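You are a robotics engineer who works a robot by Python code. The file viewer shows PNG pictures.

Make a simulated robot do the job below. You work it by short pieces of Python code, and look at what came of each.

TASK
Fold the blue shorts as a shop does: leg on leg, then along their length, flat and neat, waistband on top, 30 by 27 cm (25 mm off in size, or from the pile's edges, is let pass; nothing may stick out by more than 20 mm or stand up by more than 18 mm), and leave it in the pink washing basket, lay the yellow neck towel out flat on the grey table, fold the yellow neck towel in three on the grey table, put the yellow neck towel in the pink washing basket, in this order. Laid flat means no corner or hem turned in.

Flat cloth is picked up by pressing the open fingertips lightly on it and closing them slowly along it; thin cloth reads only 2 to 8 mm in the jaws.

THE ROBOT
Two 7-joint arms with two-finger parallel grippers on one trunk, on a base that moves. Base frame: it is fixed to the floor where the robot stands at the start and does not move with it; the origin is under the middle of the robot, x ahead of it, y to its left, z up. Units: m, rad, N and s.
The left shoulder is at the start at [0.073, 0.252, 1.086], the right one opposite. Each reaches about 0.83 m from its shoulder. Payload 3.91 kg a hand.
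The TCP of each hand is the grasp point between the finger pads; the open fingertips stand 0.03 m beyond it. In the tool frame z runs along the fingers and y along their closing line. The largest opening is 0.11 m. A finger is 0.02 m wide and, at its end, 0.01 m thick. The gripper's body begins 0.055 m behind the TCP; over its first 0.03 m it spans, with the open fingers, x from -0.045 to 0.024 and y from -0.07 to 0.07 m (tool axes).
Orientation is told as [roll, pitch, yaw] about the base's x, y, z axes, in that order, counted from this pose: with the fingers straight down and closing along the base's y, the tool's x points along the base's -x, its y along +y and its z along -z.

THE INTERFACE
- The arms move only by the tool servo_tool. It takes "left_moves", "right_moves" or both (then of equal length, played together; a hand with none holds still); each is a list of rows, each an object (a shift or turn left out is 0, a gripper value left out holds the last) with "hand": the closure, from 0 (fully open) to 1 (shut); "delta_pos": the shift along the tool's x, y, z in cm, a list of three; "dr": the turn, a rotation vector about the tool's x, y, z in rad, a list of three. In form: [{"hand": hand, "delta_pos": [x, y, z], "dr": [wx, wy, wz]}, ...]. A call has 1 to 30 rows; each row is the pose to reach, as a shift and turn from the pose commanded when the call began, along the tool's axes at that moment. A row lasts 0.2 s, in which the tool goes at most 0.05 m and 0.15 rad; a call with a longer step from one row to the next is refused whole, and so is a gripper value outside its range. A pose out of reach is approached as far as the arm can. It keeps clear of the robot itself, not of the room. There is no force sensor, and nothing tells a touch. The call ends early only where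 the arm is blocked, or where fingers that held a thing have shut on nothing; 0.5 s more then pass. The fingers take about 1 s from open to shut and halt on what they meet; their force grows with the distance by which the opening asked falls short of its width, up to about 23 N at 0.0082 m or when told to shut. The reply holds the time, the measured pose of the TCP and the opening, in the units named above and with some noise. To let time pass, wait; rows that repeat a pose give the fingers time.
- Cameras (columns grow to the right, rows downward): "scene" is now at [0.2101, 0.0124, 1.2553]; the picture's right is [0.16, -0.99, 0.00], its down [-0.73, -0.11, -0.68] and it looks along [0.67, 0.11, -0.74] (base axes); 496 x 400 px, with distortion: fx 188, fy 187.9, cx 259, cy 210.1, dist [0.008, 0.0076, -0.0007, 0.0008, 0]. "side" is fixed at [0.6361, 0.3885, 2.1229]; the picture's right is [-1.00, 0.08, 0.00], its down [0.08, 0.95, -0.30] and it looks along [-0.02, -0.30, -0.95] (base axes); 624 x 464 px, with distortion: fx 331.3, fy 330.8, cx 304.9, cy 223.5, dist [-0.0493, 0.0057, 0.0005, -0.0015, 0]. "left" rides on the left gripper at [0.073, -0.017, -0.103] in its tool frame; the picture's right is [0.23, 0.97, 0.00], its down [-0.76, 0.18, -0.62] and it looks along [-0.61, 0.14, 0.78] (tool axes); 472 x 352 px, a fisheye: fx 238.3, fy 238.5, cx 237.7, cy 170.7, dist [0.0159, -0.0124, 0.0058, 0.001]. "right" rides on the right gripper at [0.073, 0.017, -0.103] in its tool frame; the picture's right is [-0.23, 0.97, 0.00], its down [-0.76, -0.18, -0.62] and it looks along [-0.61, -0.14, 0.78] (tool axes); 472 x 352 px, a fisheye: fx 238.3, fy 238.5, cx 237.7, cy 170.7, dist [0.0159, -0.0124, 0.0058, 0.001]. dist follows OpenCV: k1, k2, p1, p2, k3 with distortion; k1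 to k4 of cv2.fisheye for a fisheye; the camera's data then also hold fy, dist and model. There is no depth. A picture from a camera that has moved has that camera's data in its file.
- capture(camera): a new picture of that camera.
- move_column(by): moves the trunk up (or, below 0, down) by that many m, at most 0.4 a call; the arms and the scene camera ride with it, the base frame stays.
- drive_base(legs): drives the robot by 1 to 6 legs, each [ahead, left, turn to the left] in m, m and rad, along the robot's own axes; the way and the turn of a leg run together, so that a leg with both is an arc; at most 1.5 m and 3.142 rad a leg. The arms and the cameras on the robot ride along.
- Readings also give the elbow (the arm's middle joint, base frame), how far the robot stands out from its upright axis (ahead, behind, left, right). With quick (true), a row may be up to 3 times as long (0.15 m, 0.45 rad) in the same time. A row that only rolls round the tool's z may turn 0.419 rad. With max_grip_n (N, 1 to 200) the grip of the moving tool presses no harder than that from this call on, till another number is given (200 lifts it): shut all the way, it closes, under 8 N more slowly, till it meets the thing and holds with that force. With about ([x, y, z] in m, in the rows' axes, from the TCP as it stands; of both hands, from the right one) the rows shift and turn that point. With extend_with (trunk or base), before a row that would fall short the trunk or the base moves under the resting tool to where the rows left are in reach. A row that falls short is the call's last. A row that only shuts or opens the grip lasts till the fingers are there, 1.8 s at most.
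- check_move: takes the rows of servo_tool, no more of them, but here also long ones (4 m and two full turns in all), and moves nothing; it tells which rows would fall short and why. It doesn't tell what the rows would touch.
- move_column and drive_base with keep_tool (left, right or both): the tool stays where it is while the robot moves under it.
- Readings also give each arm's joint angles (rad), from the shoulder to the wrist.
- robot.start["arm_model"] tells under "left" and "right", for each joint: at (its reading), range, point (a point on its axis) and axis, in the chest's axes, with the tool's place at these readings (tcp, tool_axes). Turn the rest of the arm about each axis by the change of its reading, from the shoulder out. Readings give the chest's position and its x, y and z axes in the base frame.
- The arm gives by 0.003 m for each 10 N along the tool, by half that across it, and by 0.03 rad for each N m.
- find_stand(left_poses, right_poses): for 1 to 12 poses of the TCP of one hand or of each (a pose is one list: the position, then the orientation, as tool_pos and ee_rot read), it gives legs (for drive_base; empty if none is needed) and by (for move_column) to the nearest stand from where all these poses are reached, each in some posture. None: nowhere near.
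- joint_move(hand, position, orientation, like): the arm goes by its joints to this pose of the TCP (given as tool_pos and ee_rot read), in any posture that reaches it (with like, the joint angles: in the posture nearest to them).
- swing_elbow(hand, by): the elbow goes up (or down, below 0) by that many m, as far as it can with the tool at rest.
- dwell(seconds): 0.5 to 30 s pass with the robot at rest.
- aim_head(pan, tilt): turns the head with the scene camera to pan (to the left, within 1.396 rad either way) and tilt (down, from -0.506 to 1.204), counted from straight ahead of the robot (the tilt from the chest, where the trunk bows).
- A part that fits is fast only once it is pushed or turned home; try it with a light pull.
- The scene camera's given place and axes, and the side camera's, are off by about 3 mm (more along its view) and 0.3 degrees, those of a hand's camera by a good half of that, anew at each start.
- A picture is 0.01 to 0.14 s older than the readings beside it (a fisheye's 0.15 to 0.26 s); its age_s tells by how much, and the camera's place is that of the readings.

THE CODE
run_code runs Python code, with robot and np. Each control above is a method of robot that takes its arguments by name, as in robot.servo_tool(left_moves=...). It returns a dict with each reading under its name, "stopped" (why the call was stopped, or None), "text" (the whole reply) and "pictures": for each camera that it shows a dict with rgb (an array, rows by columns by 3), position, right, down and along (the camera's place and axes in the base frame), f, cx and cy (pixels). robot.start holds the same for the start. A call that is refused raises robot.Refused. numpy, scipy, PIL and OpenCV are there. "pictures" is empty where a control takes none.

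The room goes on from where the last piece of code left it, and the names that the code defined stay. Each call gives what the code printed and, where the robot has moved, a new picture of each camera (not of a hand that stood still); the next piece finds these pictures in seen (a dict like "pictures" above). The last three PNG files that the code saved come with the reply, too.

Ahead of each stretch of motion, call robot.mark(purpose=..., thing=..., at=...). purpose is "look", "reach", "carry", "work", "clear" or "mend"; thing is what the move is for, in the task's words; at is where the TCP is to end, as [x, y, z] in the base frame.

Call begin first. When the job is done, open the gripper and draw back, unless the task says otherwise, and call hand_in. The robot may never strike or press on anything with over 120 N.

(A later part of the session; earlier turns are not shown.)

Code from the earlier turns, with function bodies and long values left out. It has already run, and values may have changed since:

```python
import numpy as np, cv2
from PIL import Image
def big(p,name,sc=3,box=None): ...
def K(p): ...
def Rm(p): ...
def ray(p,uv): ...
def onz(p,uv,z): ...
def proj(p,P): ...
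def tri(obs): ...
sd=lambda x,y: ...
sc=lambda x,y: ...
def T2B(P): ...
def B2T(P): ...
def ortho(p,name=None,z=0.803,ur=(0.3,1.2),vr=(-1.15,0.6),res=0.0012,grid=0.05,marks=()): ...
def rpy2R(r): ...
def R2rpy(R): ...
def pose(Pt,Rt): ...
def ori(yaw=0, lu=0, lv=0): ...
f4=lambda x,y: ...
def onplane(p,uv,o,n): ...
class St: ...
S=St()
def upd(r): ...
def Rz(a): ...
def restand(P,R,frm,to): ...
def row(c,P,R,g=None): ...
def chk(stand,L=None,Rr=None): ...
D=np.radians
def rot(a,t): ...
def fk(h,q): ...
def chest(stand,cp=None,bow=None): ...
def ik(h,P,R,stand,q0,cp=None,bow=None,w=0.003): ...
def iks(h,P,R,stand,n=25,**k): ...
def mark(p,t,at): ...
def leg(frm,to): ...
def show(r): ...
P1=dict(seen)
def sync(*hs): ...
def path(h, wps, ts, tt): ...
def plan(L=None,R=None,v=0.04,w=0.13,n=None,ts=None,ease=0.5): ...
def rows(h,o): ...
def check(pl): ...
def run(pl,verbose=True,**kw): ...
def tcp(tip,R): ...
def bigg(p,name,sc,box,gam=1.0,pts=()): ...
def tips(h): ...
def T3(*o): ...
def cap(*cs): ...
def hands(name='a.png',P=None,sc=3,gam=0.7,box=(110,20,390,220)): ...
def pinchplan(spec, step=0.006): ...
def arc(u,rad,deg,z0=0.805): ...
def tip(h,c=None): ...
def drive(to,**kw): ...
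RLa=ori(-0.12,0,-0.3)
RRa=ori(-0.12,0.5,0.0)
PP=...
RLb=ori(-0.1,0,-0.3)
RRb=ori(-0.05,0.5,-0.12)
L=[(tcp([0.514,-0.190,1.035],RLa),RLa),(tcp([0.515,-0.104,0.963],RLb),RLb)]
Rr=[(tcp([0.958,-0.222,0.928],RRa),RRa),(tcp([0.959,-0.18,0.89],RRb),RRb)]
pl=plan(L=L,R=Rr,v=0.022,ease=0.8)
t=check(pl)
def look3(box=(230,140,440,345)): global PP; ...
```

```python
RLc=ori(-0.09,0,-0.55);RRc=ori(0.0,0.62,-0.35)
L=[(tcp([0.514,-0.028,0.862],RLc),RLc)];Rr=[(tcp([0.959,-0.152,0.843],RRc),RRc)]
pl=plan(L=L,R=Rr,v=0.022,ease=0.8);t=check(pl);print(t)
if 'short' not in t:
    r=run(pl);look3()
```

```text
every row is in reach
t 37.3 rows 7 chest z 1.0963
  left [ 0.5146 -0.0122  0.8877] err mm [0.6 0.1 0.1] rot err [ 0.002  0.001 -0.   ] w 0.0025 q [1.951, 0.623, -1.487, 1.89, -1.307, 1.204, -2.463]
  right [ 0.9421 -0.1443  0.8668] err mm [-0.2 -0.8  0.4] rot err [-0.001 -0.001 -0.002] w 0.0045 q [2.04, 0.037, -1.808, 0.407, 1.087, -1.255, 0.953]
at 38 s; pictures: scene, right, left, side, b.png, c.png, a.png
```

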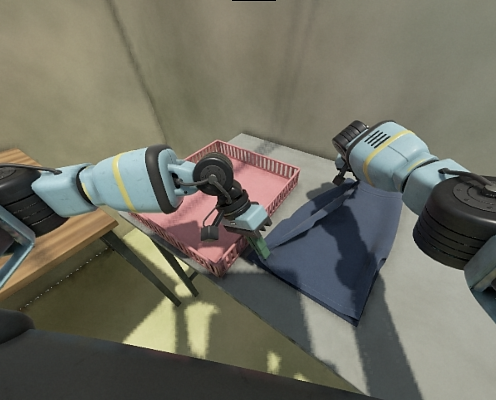

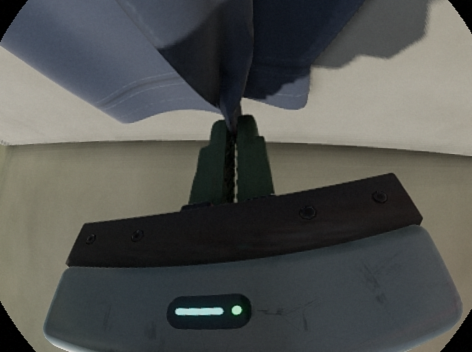

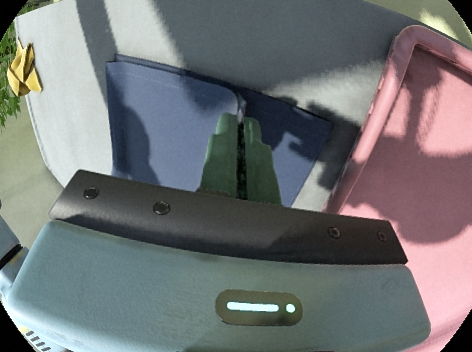

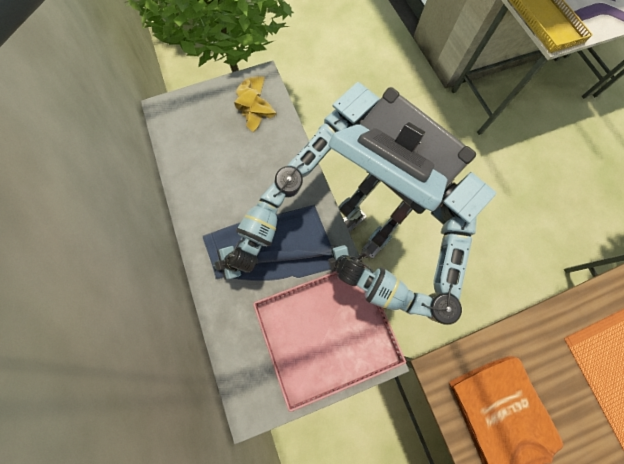

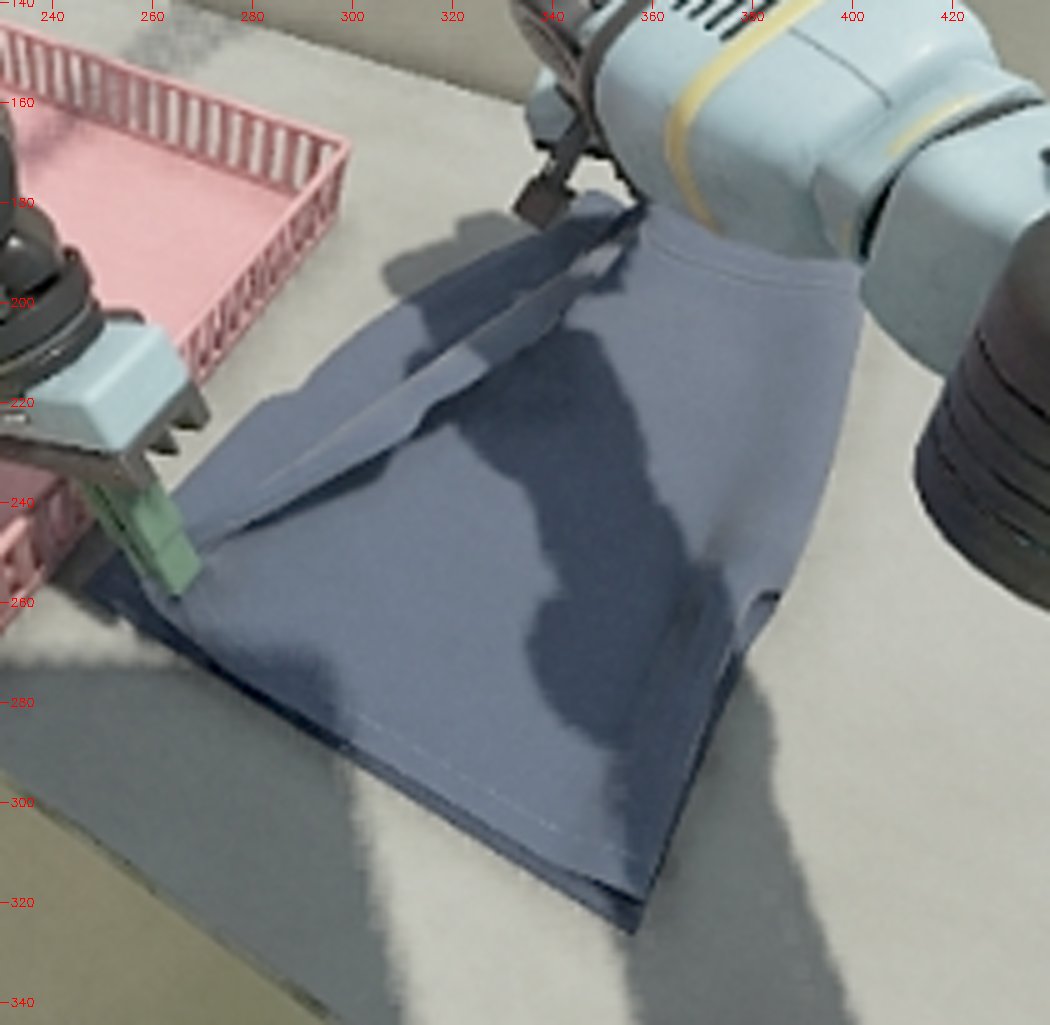

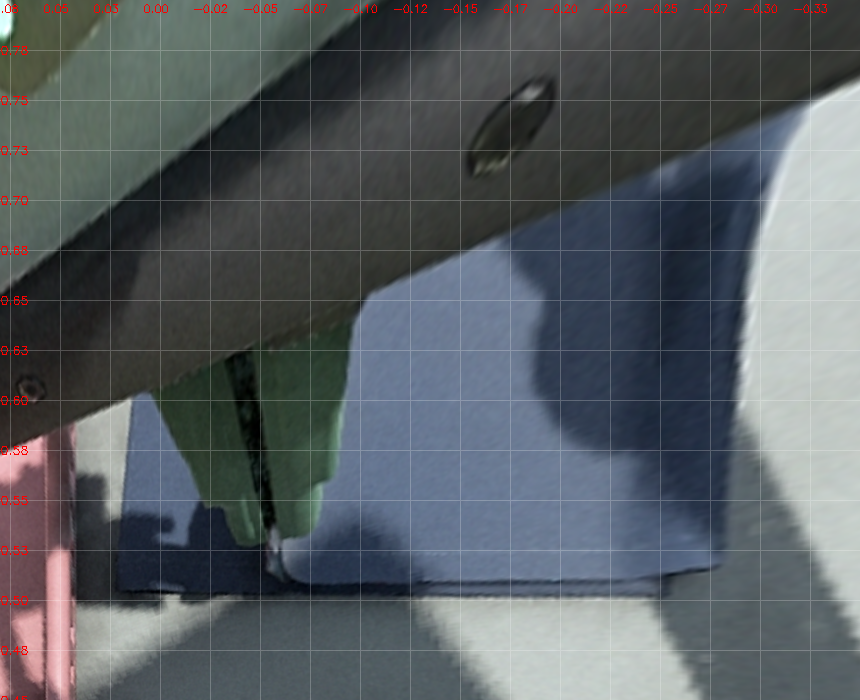

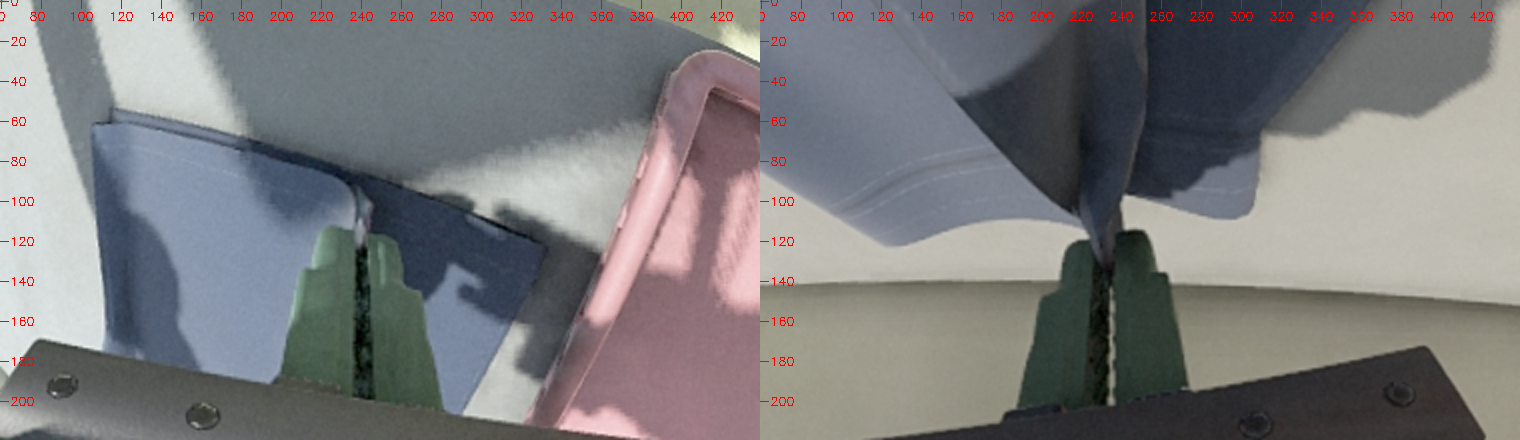

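```python
RLd=ori(-0.09,0,-0.12);RRd=ori(0.0,0.62,-0.25)
L=[(tcp([0.512,-0.003,0.826],RLd),RLd),(tcp([0.512,0.0,0.820],RLd),RLd)];Rr=[(tcp([0.959,-0.143,0.832],RRd),RRd,0),(tcp([0.959,-0.13,0.84],RRd),RRd,0.075)]
pl=plan(L=L,R=Rr,ts=[1,1.9],n=11,ease=0.3);t=check(pl);print(t)
if 'short' not in t:
    r=run(pl);look3()
```

```text
every row is in reach
t 40.2 rows 11 chest z 1.0962
  left [0.5118 0.0033 0.8501] err mm [-0.2 -0.3  0.3] rot err [ 0.001 -0.001  0.005] w 0.0027 q [2.075, 0.492, -1.677, 1.918, -1.574, 1.365, -2.229]
  right [ 0.9414 -0.1234  0.8637] err mm [-0.5  0.5 -0.2] rot err [0.001 0.003 0.002] w 0.0752 q [2.032, 0.021, -1.763, 0.386, 1.098, -1.192, 0.953]
at 40 s; pictures: scene, right, left, side, b.png, c.png, a.png
```

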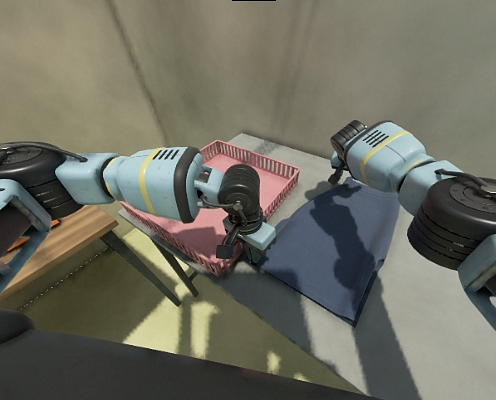

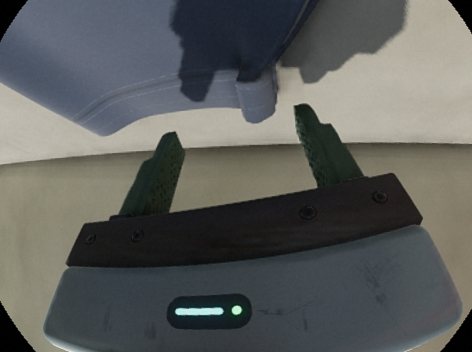

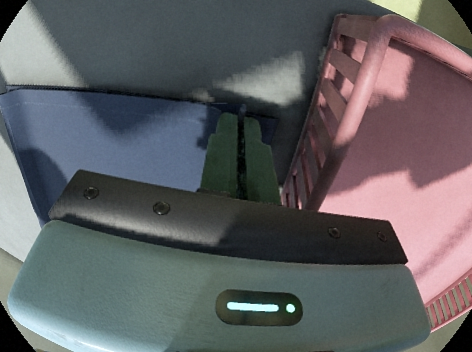

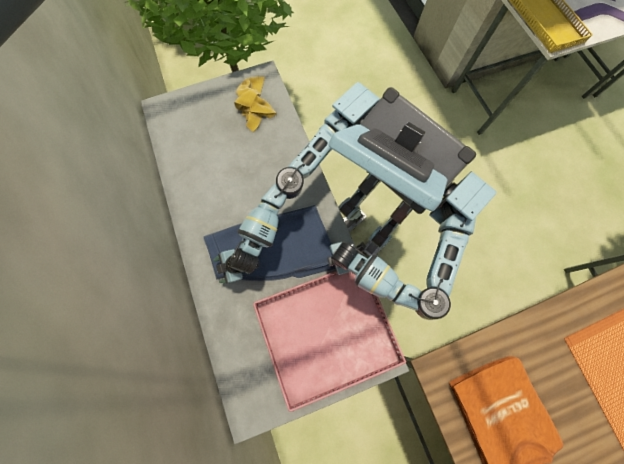

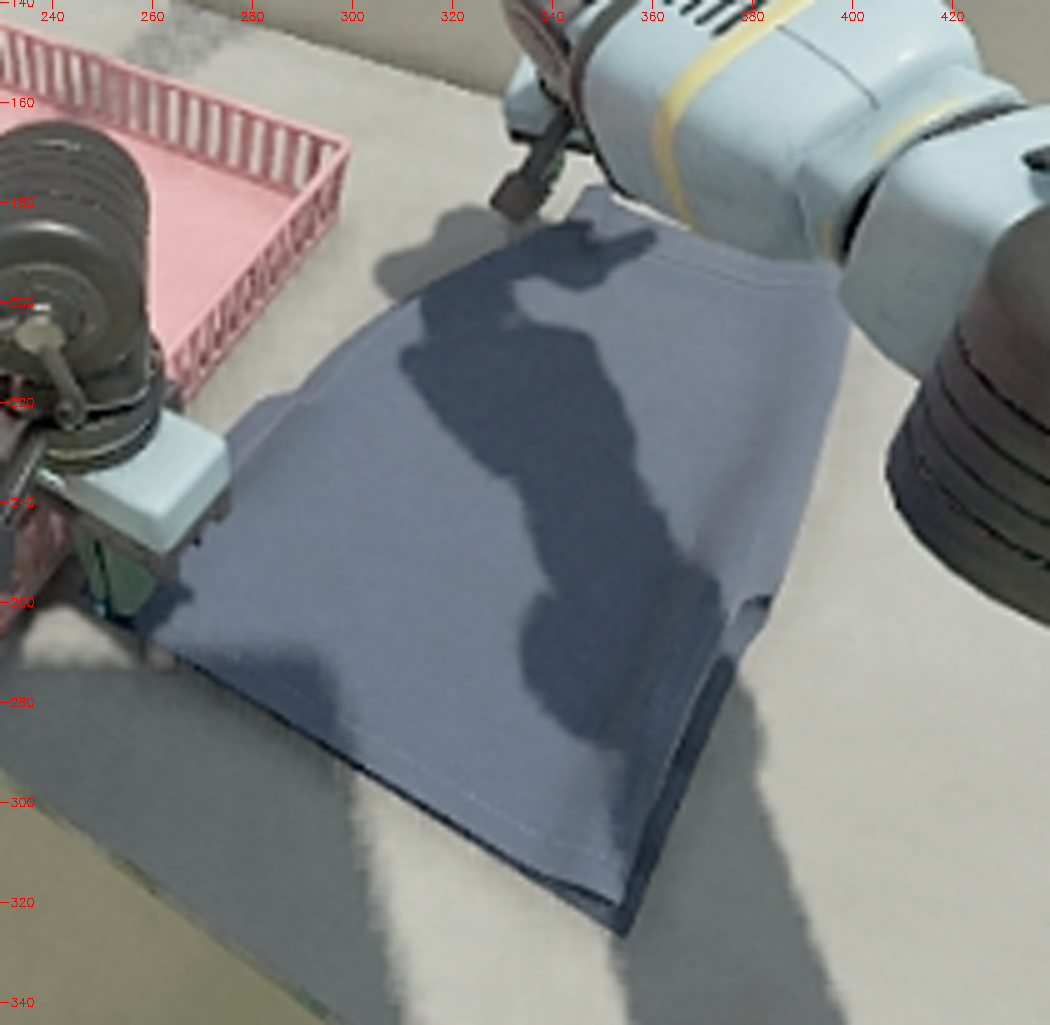

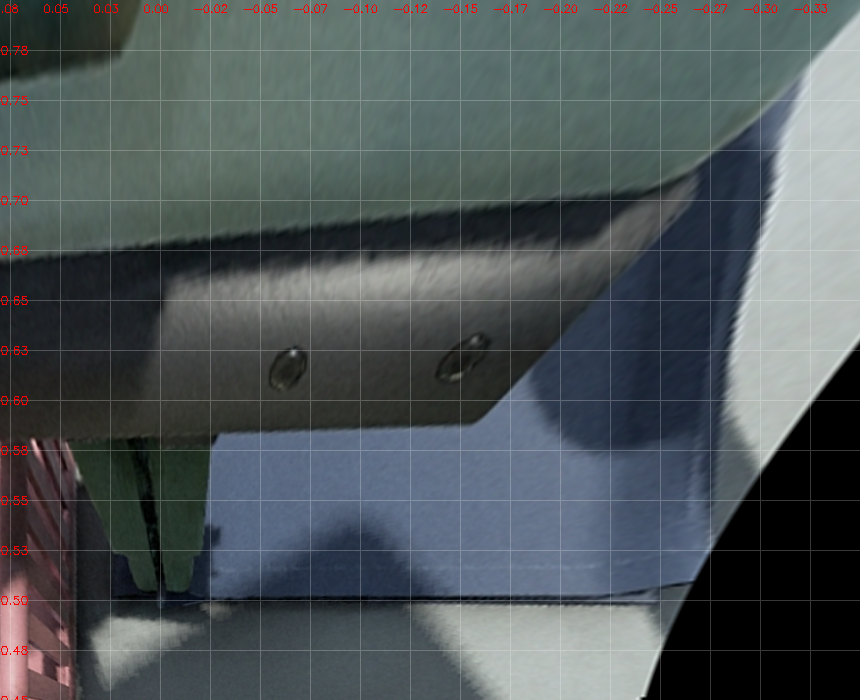

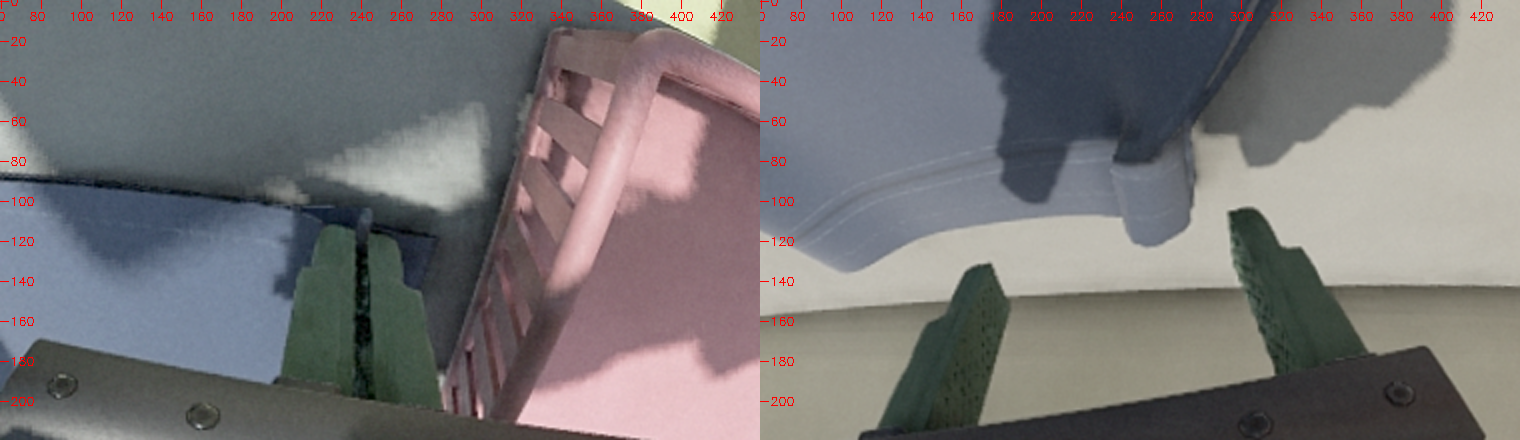

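```python
ST2=np.array([0.17,-0.15,0.0])
for yl in(1.57,-1.57):
    q,e,m,pts=ik('left',[0.76,-0.05,0.83],ori(yl),ST2,np.array(S.r['left_joint angles'])+[0,0,0,0,0,0,yl]);print('L',yl,q.round(2),round(e,4),round(m,2),pts[3].round(2))
    q,e,m,pts=ik('left',[0.53,0.33,0.845],ori(yl,0.7),[0.05,0.15,0],q);print('  lay',q.round(2),round(e,4),round(m,2),pts[3].round(2))
    q,e,m,pts=ik('right',[0.73,-0.25,0.83],ori(yl),ST2,np.array([2.2,0.5,-1.7,1.1,1.3,-1.3,1.2+yl]));print('R',yl,q.round(2),round(e,4),round(m,2),pts[3].round(2))
    q,e,m,pts=ik('right',[0.53,0.13,0.845],ori(yl,0.7),[0.05,0.15,0],q);print('  lay',q.round(2),round(e,4),round(m,2),pts[3].round(2))
```

```text
L 1.57 [ 2.06  0.34 -1.7   1.31 -1.57  1.42 -0.59] 0.0 0.59 [0.57 0.18 1.07]
  lay [ 1.91  0.85 -1.71  2.33 -2.57  1.44  0.02] 0.0001 0.19 [0.36 0.63 1.03]
R 1.57 [ 2.48 -0.38  2.55  1.74 -1.36 -1.15  2.98] 0.1844 0.02 [ 0.54 -0.29  1.18]
  lay [ 2.49 -0.38  2.55  1.98 -1.07 -1.48  2.76] 0.2404 0.02 [0.42 0.01 1.18]
L -1.57 [ 2.6   0.12 -2.55  1.75 -1.61  0.59 -2.98] 0.0846 0.02 [0.55 0.13 1.22]
  lay [ 2.61  0.5  -2.52  2.33 -2.52  1.04 -2.52] 0.0001 0.05 [0.4  0.55 1.21]
R -1.57 [ 2.02  0.4  -1.64  1.47  1.5  -1.46  2.65] 0.0002 0.36 [ 0.56 -0.5   1.06]
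  lay [ 1.52  0.29 -1.32  2.07  0.36 -1.84  2.98] 0.0001 0.02 [ 0.4  -0.17  0.91]
at 40 s; pictures: none, as the robot has not moved
```

```python
L=[(tcp([0.512,-0.002,0.822],RLd),RLd,0.022),(tcp([0.513,0.0,0.89],RLd),ori(0.0,0,-0.1),0.03),([0.61,0.10,1.0],ori(1.95,0,-0.1),0.06)]
Rr=[(tcp([0.952,-0.135,0.862],RRd),RRd),([0.90,-0.17,0.95],ori(0.35,0.45,-0.1)),([0.81,-0.24,1.02],ori(1.95,0.0,0.1),0.06)]
pl=plan(L=L,R=Rr,ts=[3,6,20],n=20,ease=0.1);t=check(pl);print(t,len(pl['left']))
def look(ur=(0.42,1.08),vr=(-0.42,0.12),z=0.81,res=0.0007,cams=('side','scene'),name='a.png',gam=0.7):
    global PP
    PP=cap();ims=[]
    for c in cams:
        q=dict(PP[c]);q['rgb']=(255*(q['rgb']/255.)**gam).astype(np.uint8);ortho(q,name,z=z,ur=ur,vr=vr,res=res);ims.append(np.array(Image.open(name)))
    Image.fromarray(np.hstack(ims)).save(name)
if 'short' not in t:
    mark('clear','blue shorts',L[-1][0]);r=run(pl);look();bigg(PP['scene'],'b.png',5,(230,140,440,345),0.7)
```

```text
every row is in reach 20
t 44.9 rows 20 chest z 1.0952
  left [0.6098 0.1    1.0005] err mm [-0.2  0.   0.5] rot err [0.    0.001 0.001] w 0.0606 q [2.372, 0.424, -1.667, 1.381, -1.251, 1.58, -0.658]
  right [ 0.8104 -0.2398  1.0202] err mm [0.4 0.2 0.2] rot err [-0.003  0.001  0.001] w 0.0602 q [2.346, 0.689, -1.588, 1.271, 1.761, -1.67, -0.93]
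at 45 s; pictures: scene, right, left, side, a.png, b.png
```

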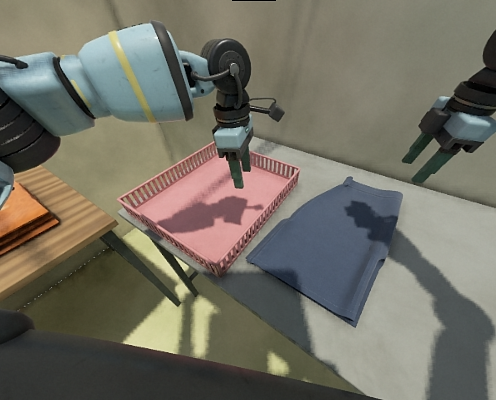

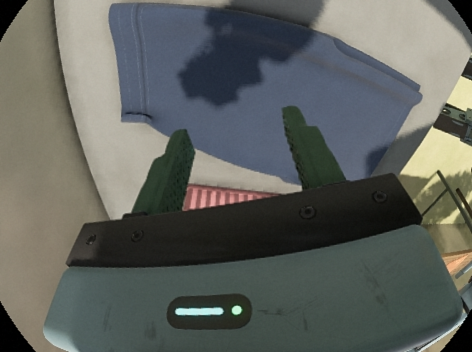

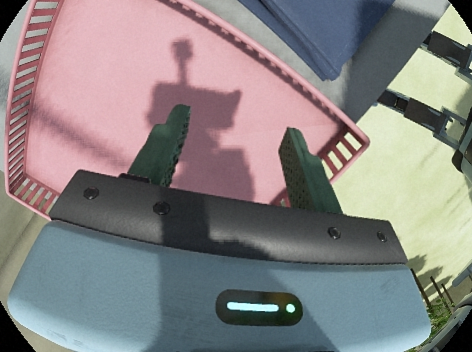

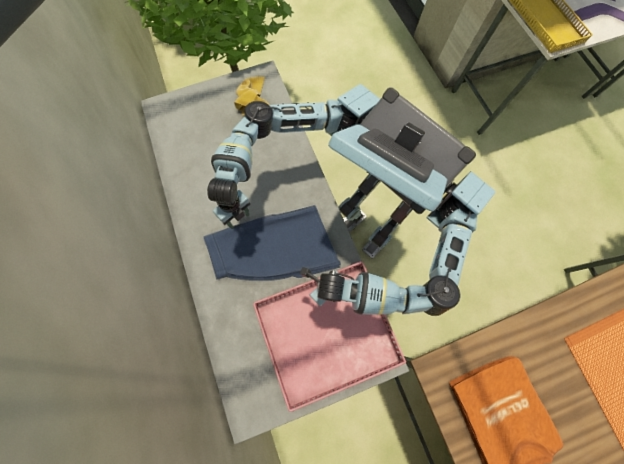

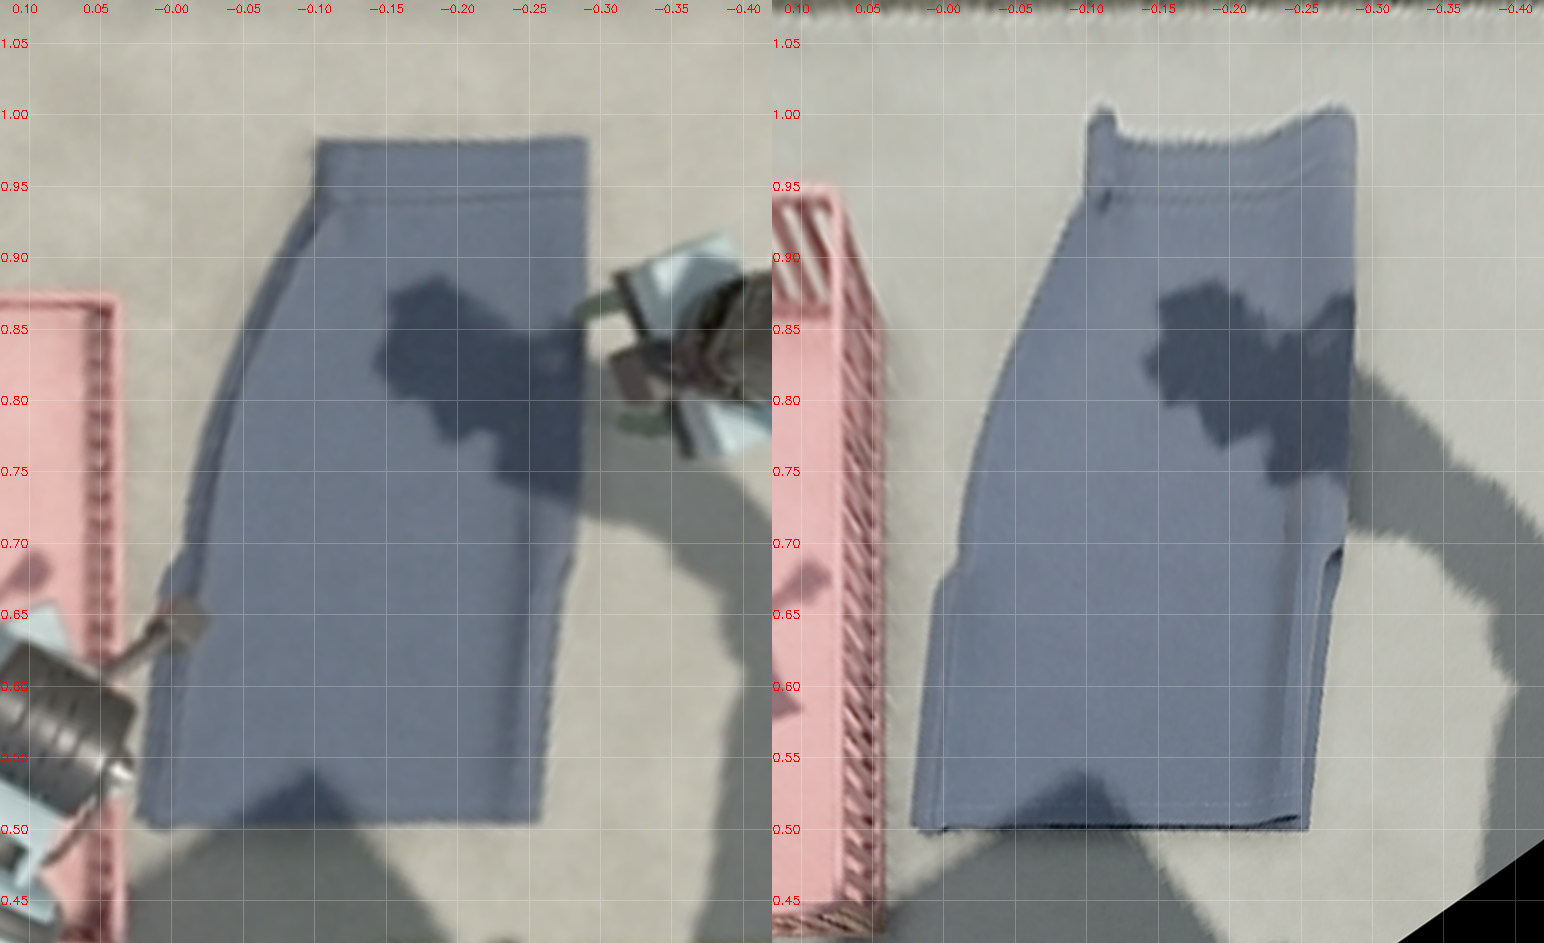

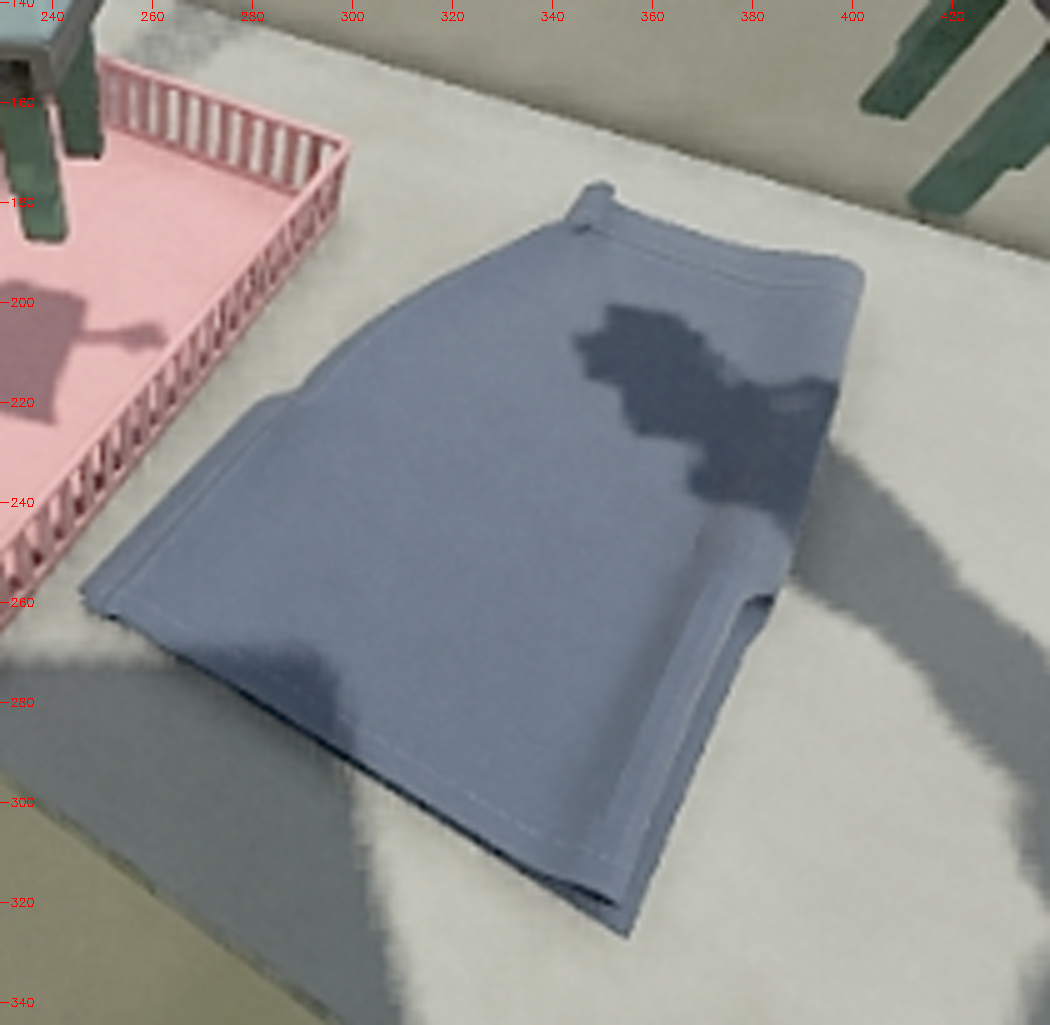

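```python
P4=dict(PP)
bigg(PP['right'],'a.png',7,(95,0,295,150),0.7)
bigg(PP['right'],'b.png',7,(280,20,450,190),0.7)
bigg(PP['left'],'c.png',7,(200,0,400,110),0.7)
print(T3((PP['right'],(111,5)),(PP['scene'],(401,193))))
print(T3((PP['right'],(121,120)),(PP['scene'],(349.5,176))))
print(T3((PP['right'],(119,70)),(PP['scene'],(372,188))))
```

```text
(array([ 0.9857, -0.2876,  0.8155]), [0.008, 0.008])
(array([ 0.9848, -0.1118,  0.8167]), [0.0051, 0.0051])
(array([ 0.9811, -0.196 ,  0.8044]), [0.0015, 0.0015])
at 45 s; pictures: a.png, b.png, c.png
```

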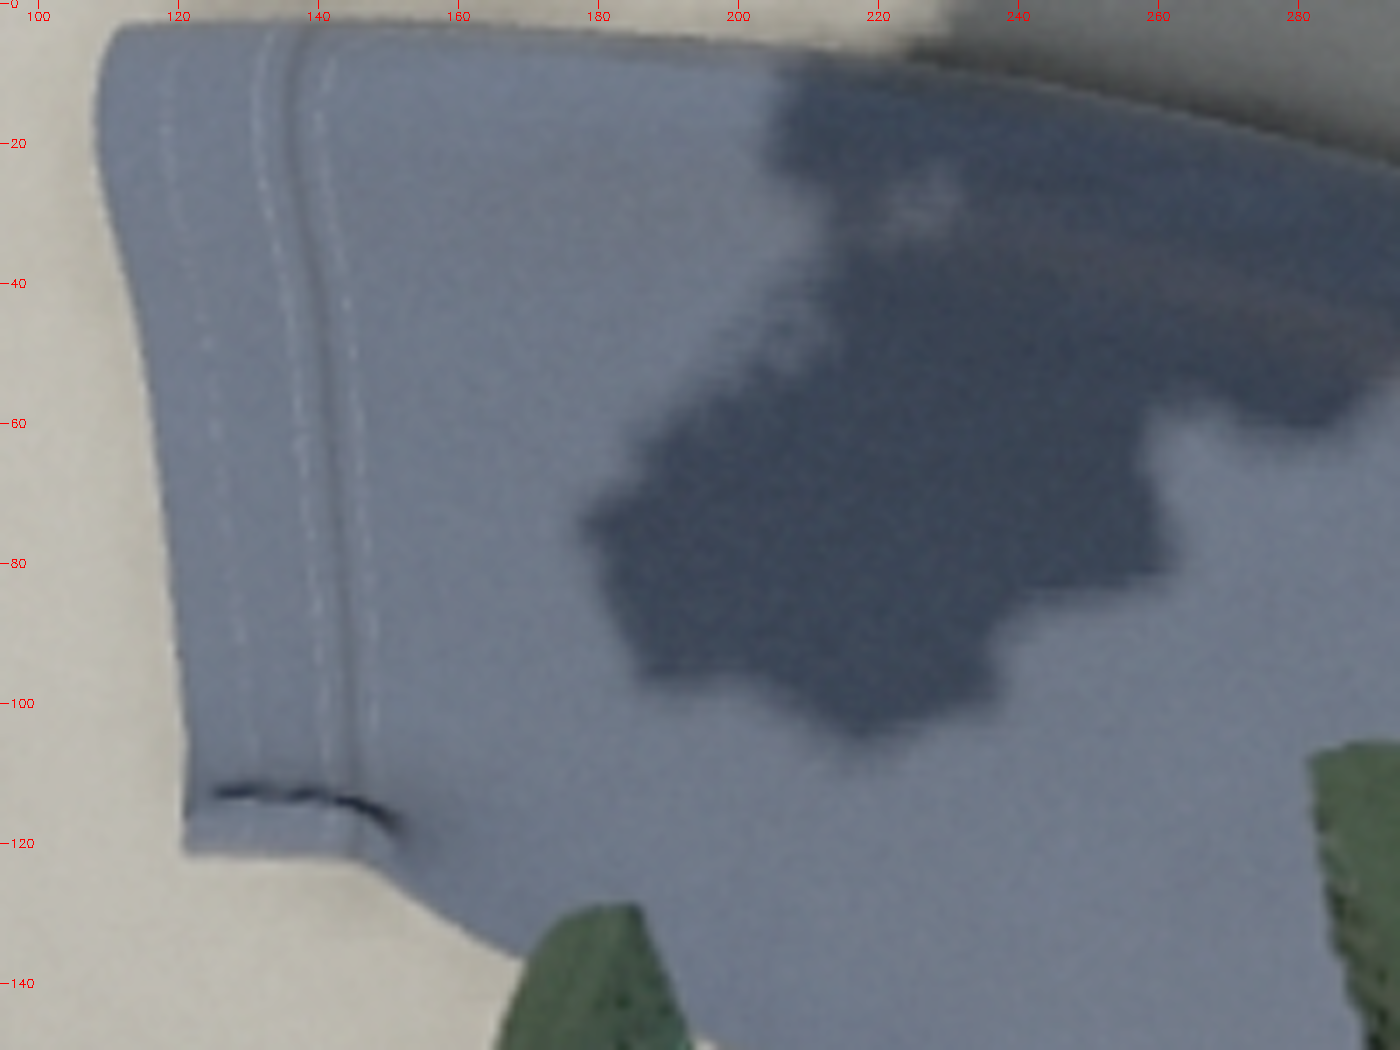

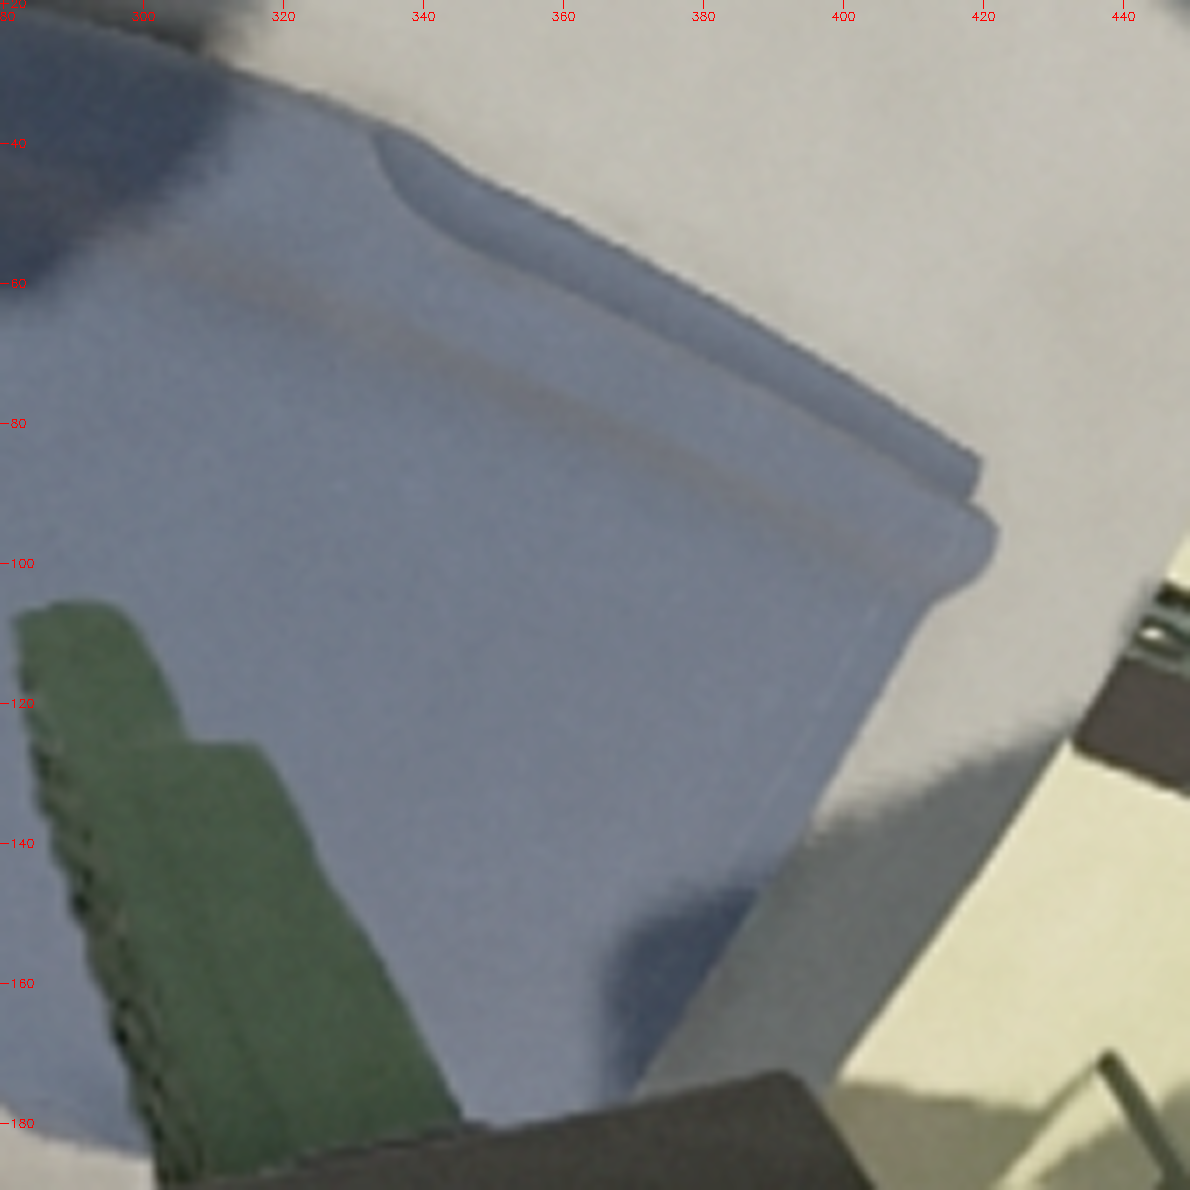

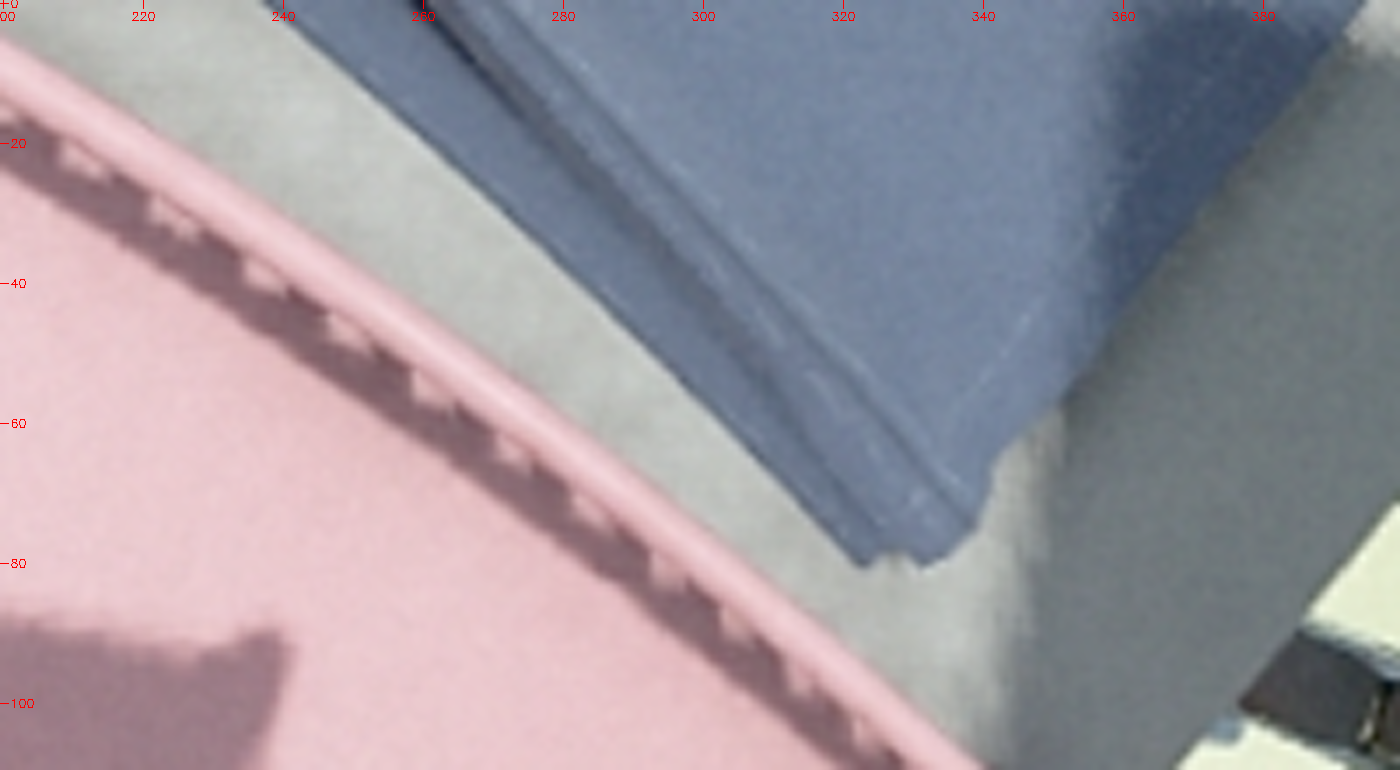

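```python
from matplotlib.path import Path
```

```text
Traceback (most recent call last):
  File "code26", line 2, in <module>
    from matplotlib.path import Path
ModuleNotFoundError: No module named 'matplotlib'
at 45 s; pictures: none, as the robot has not moved
```

```python
poly=np.array([[0.502,0.022],[0.502,-0.257],[0.66,-0.274],[0.70,-0.283],[0.984,-0.289],[0.982,-0.099],[0.943,-0.099],[0.90,-0.073],[0.85,-0.048],[0.80,-0.028],[0.75,-0.016],[0.70,-0.009],[0.675,0.005]])
gu,gv=np.meshgrid(np.arange(0.5,0.99,0.002),np.arange(-0.3,0.03,0.002));gp=np.c_[gu.ravel(),gv.ravel()]
pc=(poly*1000).astype(np.float32);ins=np.array([cv2.pointPolygonTest(pc,(float(a*1000),float(b*1000)),False)>=0 for a,b in gp]);gp=gp[ins]
w_,V_=np.linalg.eigh(np.cov(gp.T));print('half PCA',np.degrees(np.arctan(V_[1,1]/V_[0,1])),np.ptp(gp@V_,axis=0), cv2.minAreaRect((gp*1000).astype(np.float32))[1:])
def fold(P,al,u0,loss=0.004):
    n=np.array([np.cos(al),-np.sin(al)]);d=(P-[u0,-0.15])@n
    Q=P-np.outer(np.where(d>0,2*d,0),n);dd=-np.abs(d);Q=Q-np.outer(np.clip(dd+loss,0,None),n);return Q,d>0
for al in(0,3,5,7,9):
  for u0 in(0.742,0.747,0.752):
    Q,top=fold(gp,D(al),u0);W,_=fold(poly[[4,5]],D(al),u0)
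    mr=cv2.minAreaRect((Q*1000).astype(np.float32));w_,V_=np.linalg.eigh(np.cov(Q.T))
    n=np.array([[np.cos(D(al)),np.sin(D(al))],[-np.sin(D(al)),np.cos(D(al))]])
    print(al,u0,'minrect',np.sort(mr[1]).round(),'fold frame',(np.ptp(Q@n,axis=0)*1000).round(),'hem frame',(np.ptp(Q,axis=0)*1000).round(),'pca',(np.ptp(Q@V_,axis=0)*1000).round(),'2-98',((np.diff(np.percentile(Q@n,[1,99],axis=0),axis=0)[0])*1000).round(),'band corners',W.round(3).tolist())
```

```text
half PCA -13.348845699035861 [0.29314842 0.53860414] ((283.5496826171875, 508.0401306152344), 84.38241577148438)
0 0.742 minrect [236. 310.] fold frame [236. 310.] hem frame [236. 310.] pca [241. 310.] 2-98 [234. 288.] band corners [[0.5, -0.289], [0.502, -0.099]]
0 0.747 minrect [241. 310.] fold frame [241. 310.] hem frame [241. 310.] pca [254. 319.] 2-98 [237. 288.] band corners [[0.51, -0.289], [0.512, -0.099]]
0 0.752 minrect [246. 310.] fold frame [246. 310.] hem frame [246. 310.] pca [276. 336.] 2-98 [242. 288.] band corners [[0.52, -0.289], [0.522, -0.099]]
3 0.742 minrect [245. 293.] fold frame [245. 293.] hem frame [256. 305.] pca [246. 293.] 2-98 [237. 275.] band corners [[0.487, -0.263], [0.509, -0.074]]
3 0.747 minrect [250. 293.] fold frame [250. 293.] hem frame [251. 305.] pca [257. 310.] 2-98 [239. 275.] band corners [[0.497, -0.263], [0.519, -0.075]]
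3 0.752 minrect [255. 293.] fold frame [255. 293.] hem frame [253. 306.] pca [277. 330.] 2-98 [244. 275.] band corners [[0.507, -0.264], [0.529, -0.075]]
5 0.742 minrect [250. 286.] fold frame [250. 286.] hem frame [268. 304.] pca [251. 289.] 2-98 [239. 270.] band corners [[0.48, -0.245], [0.515, -0.058]]
5 0.747 minrect [255. 286.] fold frame [255. 286.] hem frame [263. 304.] pca [264. 305.] 2-98 [241. 270.] band corners [[0.489, -0.246], [0.524, -0.059]]
5 0.752 minrect [260. 286.] fold frame [260. 286.] hem frame [258. 305.] pca [279. 325.] 2-98 [246. 270.] band corners [[0.499, -0.247], [0.534, -0.06]]
7 0.742 minrect [255. 282.] fold frame [255. 282.] hem frame [278. 304.] pca [262. 288.] 2-98 [242. 267.] band corners [[0.474, -0.226], [0.521, -0.042]]
7 0.747 minrect [260. 282.] fold frame [260. 282.] hem frame [273. 304.] pca [273. 303.] 2-98 [244. 267.] band corners [[0.483, -0.228], [0.531, -0.044]]
7 0.752 minrect [265. 282.] fold frame [265. 282.] hem frame [269. 304.] pca [285. 323.] 2-98 [249. 267.] band corners [[0.493, -0.229], [0.541, -0.045]]
9 0.742 minrect [260. 282.] fold frame [260. 285.] hem frame [288. 304.] pca [274. 290.] 2-98 [245. 265.] band corners [[0.469, -0.207], [0.53, -0.027]]
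9 0.747 minrect [265. 281.] fold frame [265. 285.] hem frame [283. 304.] pca [281. 302.] 2-98 [247. 265.] band corners [[0.479, -0.209], [0.539, -0.029]]
9 0.752 minrect [270. 281.] fold frame [270. 285.] hem frame [278. 304.] pca [291. 320.] 2-98 [251. 265.] band corners [[0.488, -0.211], [0.549, -0.03]]
at 45 s; pictures: none, as the robot has not moved
```

```python
c,Q=chest([0.2214,-0.7808,0.8],[0.055,0,1.0962])
pts=[c+Q@np.array([x,y,z]) for x in(0.125,) for y in(-0.175,0.175) for z in(0.12,0,-0.1,-0.2,-0.25,-0.3)]
bigg(P1['side'],'a.png',8,(240,0,410,130),0.6,pts)
c,Q=chest([0.1344,-0.2411,0.421],[0.055,0,1.0962])
pts=[c+Q@np.array([x,y,z]) for x in(0.125,) for y in(-0.175,0.175) for z in(0.12,0,-0.1,-0.2,-0.25,-0.3)]
bigg(P4['side'],'b.png',7,(320,90,500,270),0.6,pts)
def O2(lu,lv,yaw=np.pi/2):
    # closing line in the u-z plane (turned by yaw-90deg); lu tilts the closing line, lv leans the hand sideways
    return Rz(yaw-np.pi/2)@rot([1,0,0],lv)@rot([0,1,0],-lu)@ori(np.pi/2)
print(O2(-0.1,-0.15).round(2))
for u0 in(0.32,0.335,0.35):
  for sp in(0.12,0.18):
    st=[u0,-0.198,0]
    L=[([0.93,-0.10,0.93],O2(0,-sp)),(tcp([0.9715,-0.134,0.804],O2(-0.12,-sp)),O2(-0.12,-sp)),(tcp([0.957,-0.134,0.804],O2(-0.24,-sp)),O2(-0.24,-sp))]
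    Rr=[([0.93,-0.30,0.93],O2(0,sp)),(tcp([0.9735,-0.262,0.804],O2(-0.12,sp)),O2(-0.12,sp)),(tcp([0.959,-0.262,0.804],O2(-0.24,sp)),O2(-0.24,sp))]
    print(u0,sp,chk(st,L,Rr))
```

```text
[[-0.   -1.   -0.1 ]
 [-0.99  0.01 -0.15]
 [ 0.15  0.1  -0.98]]
0.32 0.12 every row is in reach
0.32 0.18 every row is in reach
0.335 0.12 every row is in reach
0.335 0.18 every row is in reach
0.35 0.12 every row is in reach
0.35 0.18 every row is in reach
at 45 s; pictures: scene, side, a.png, b.png
```

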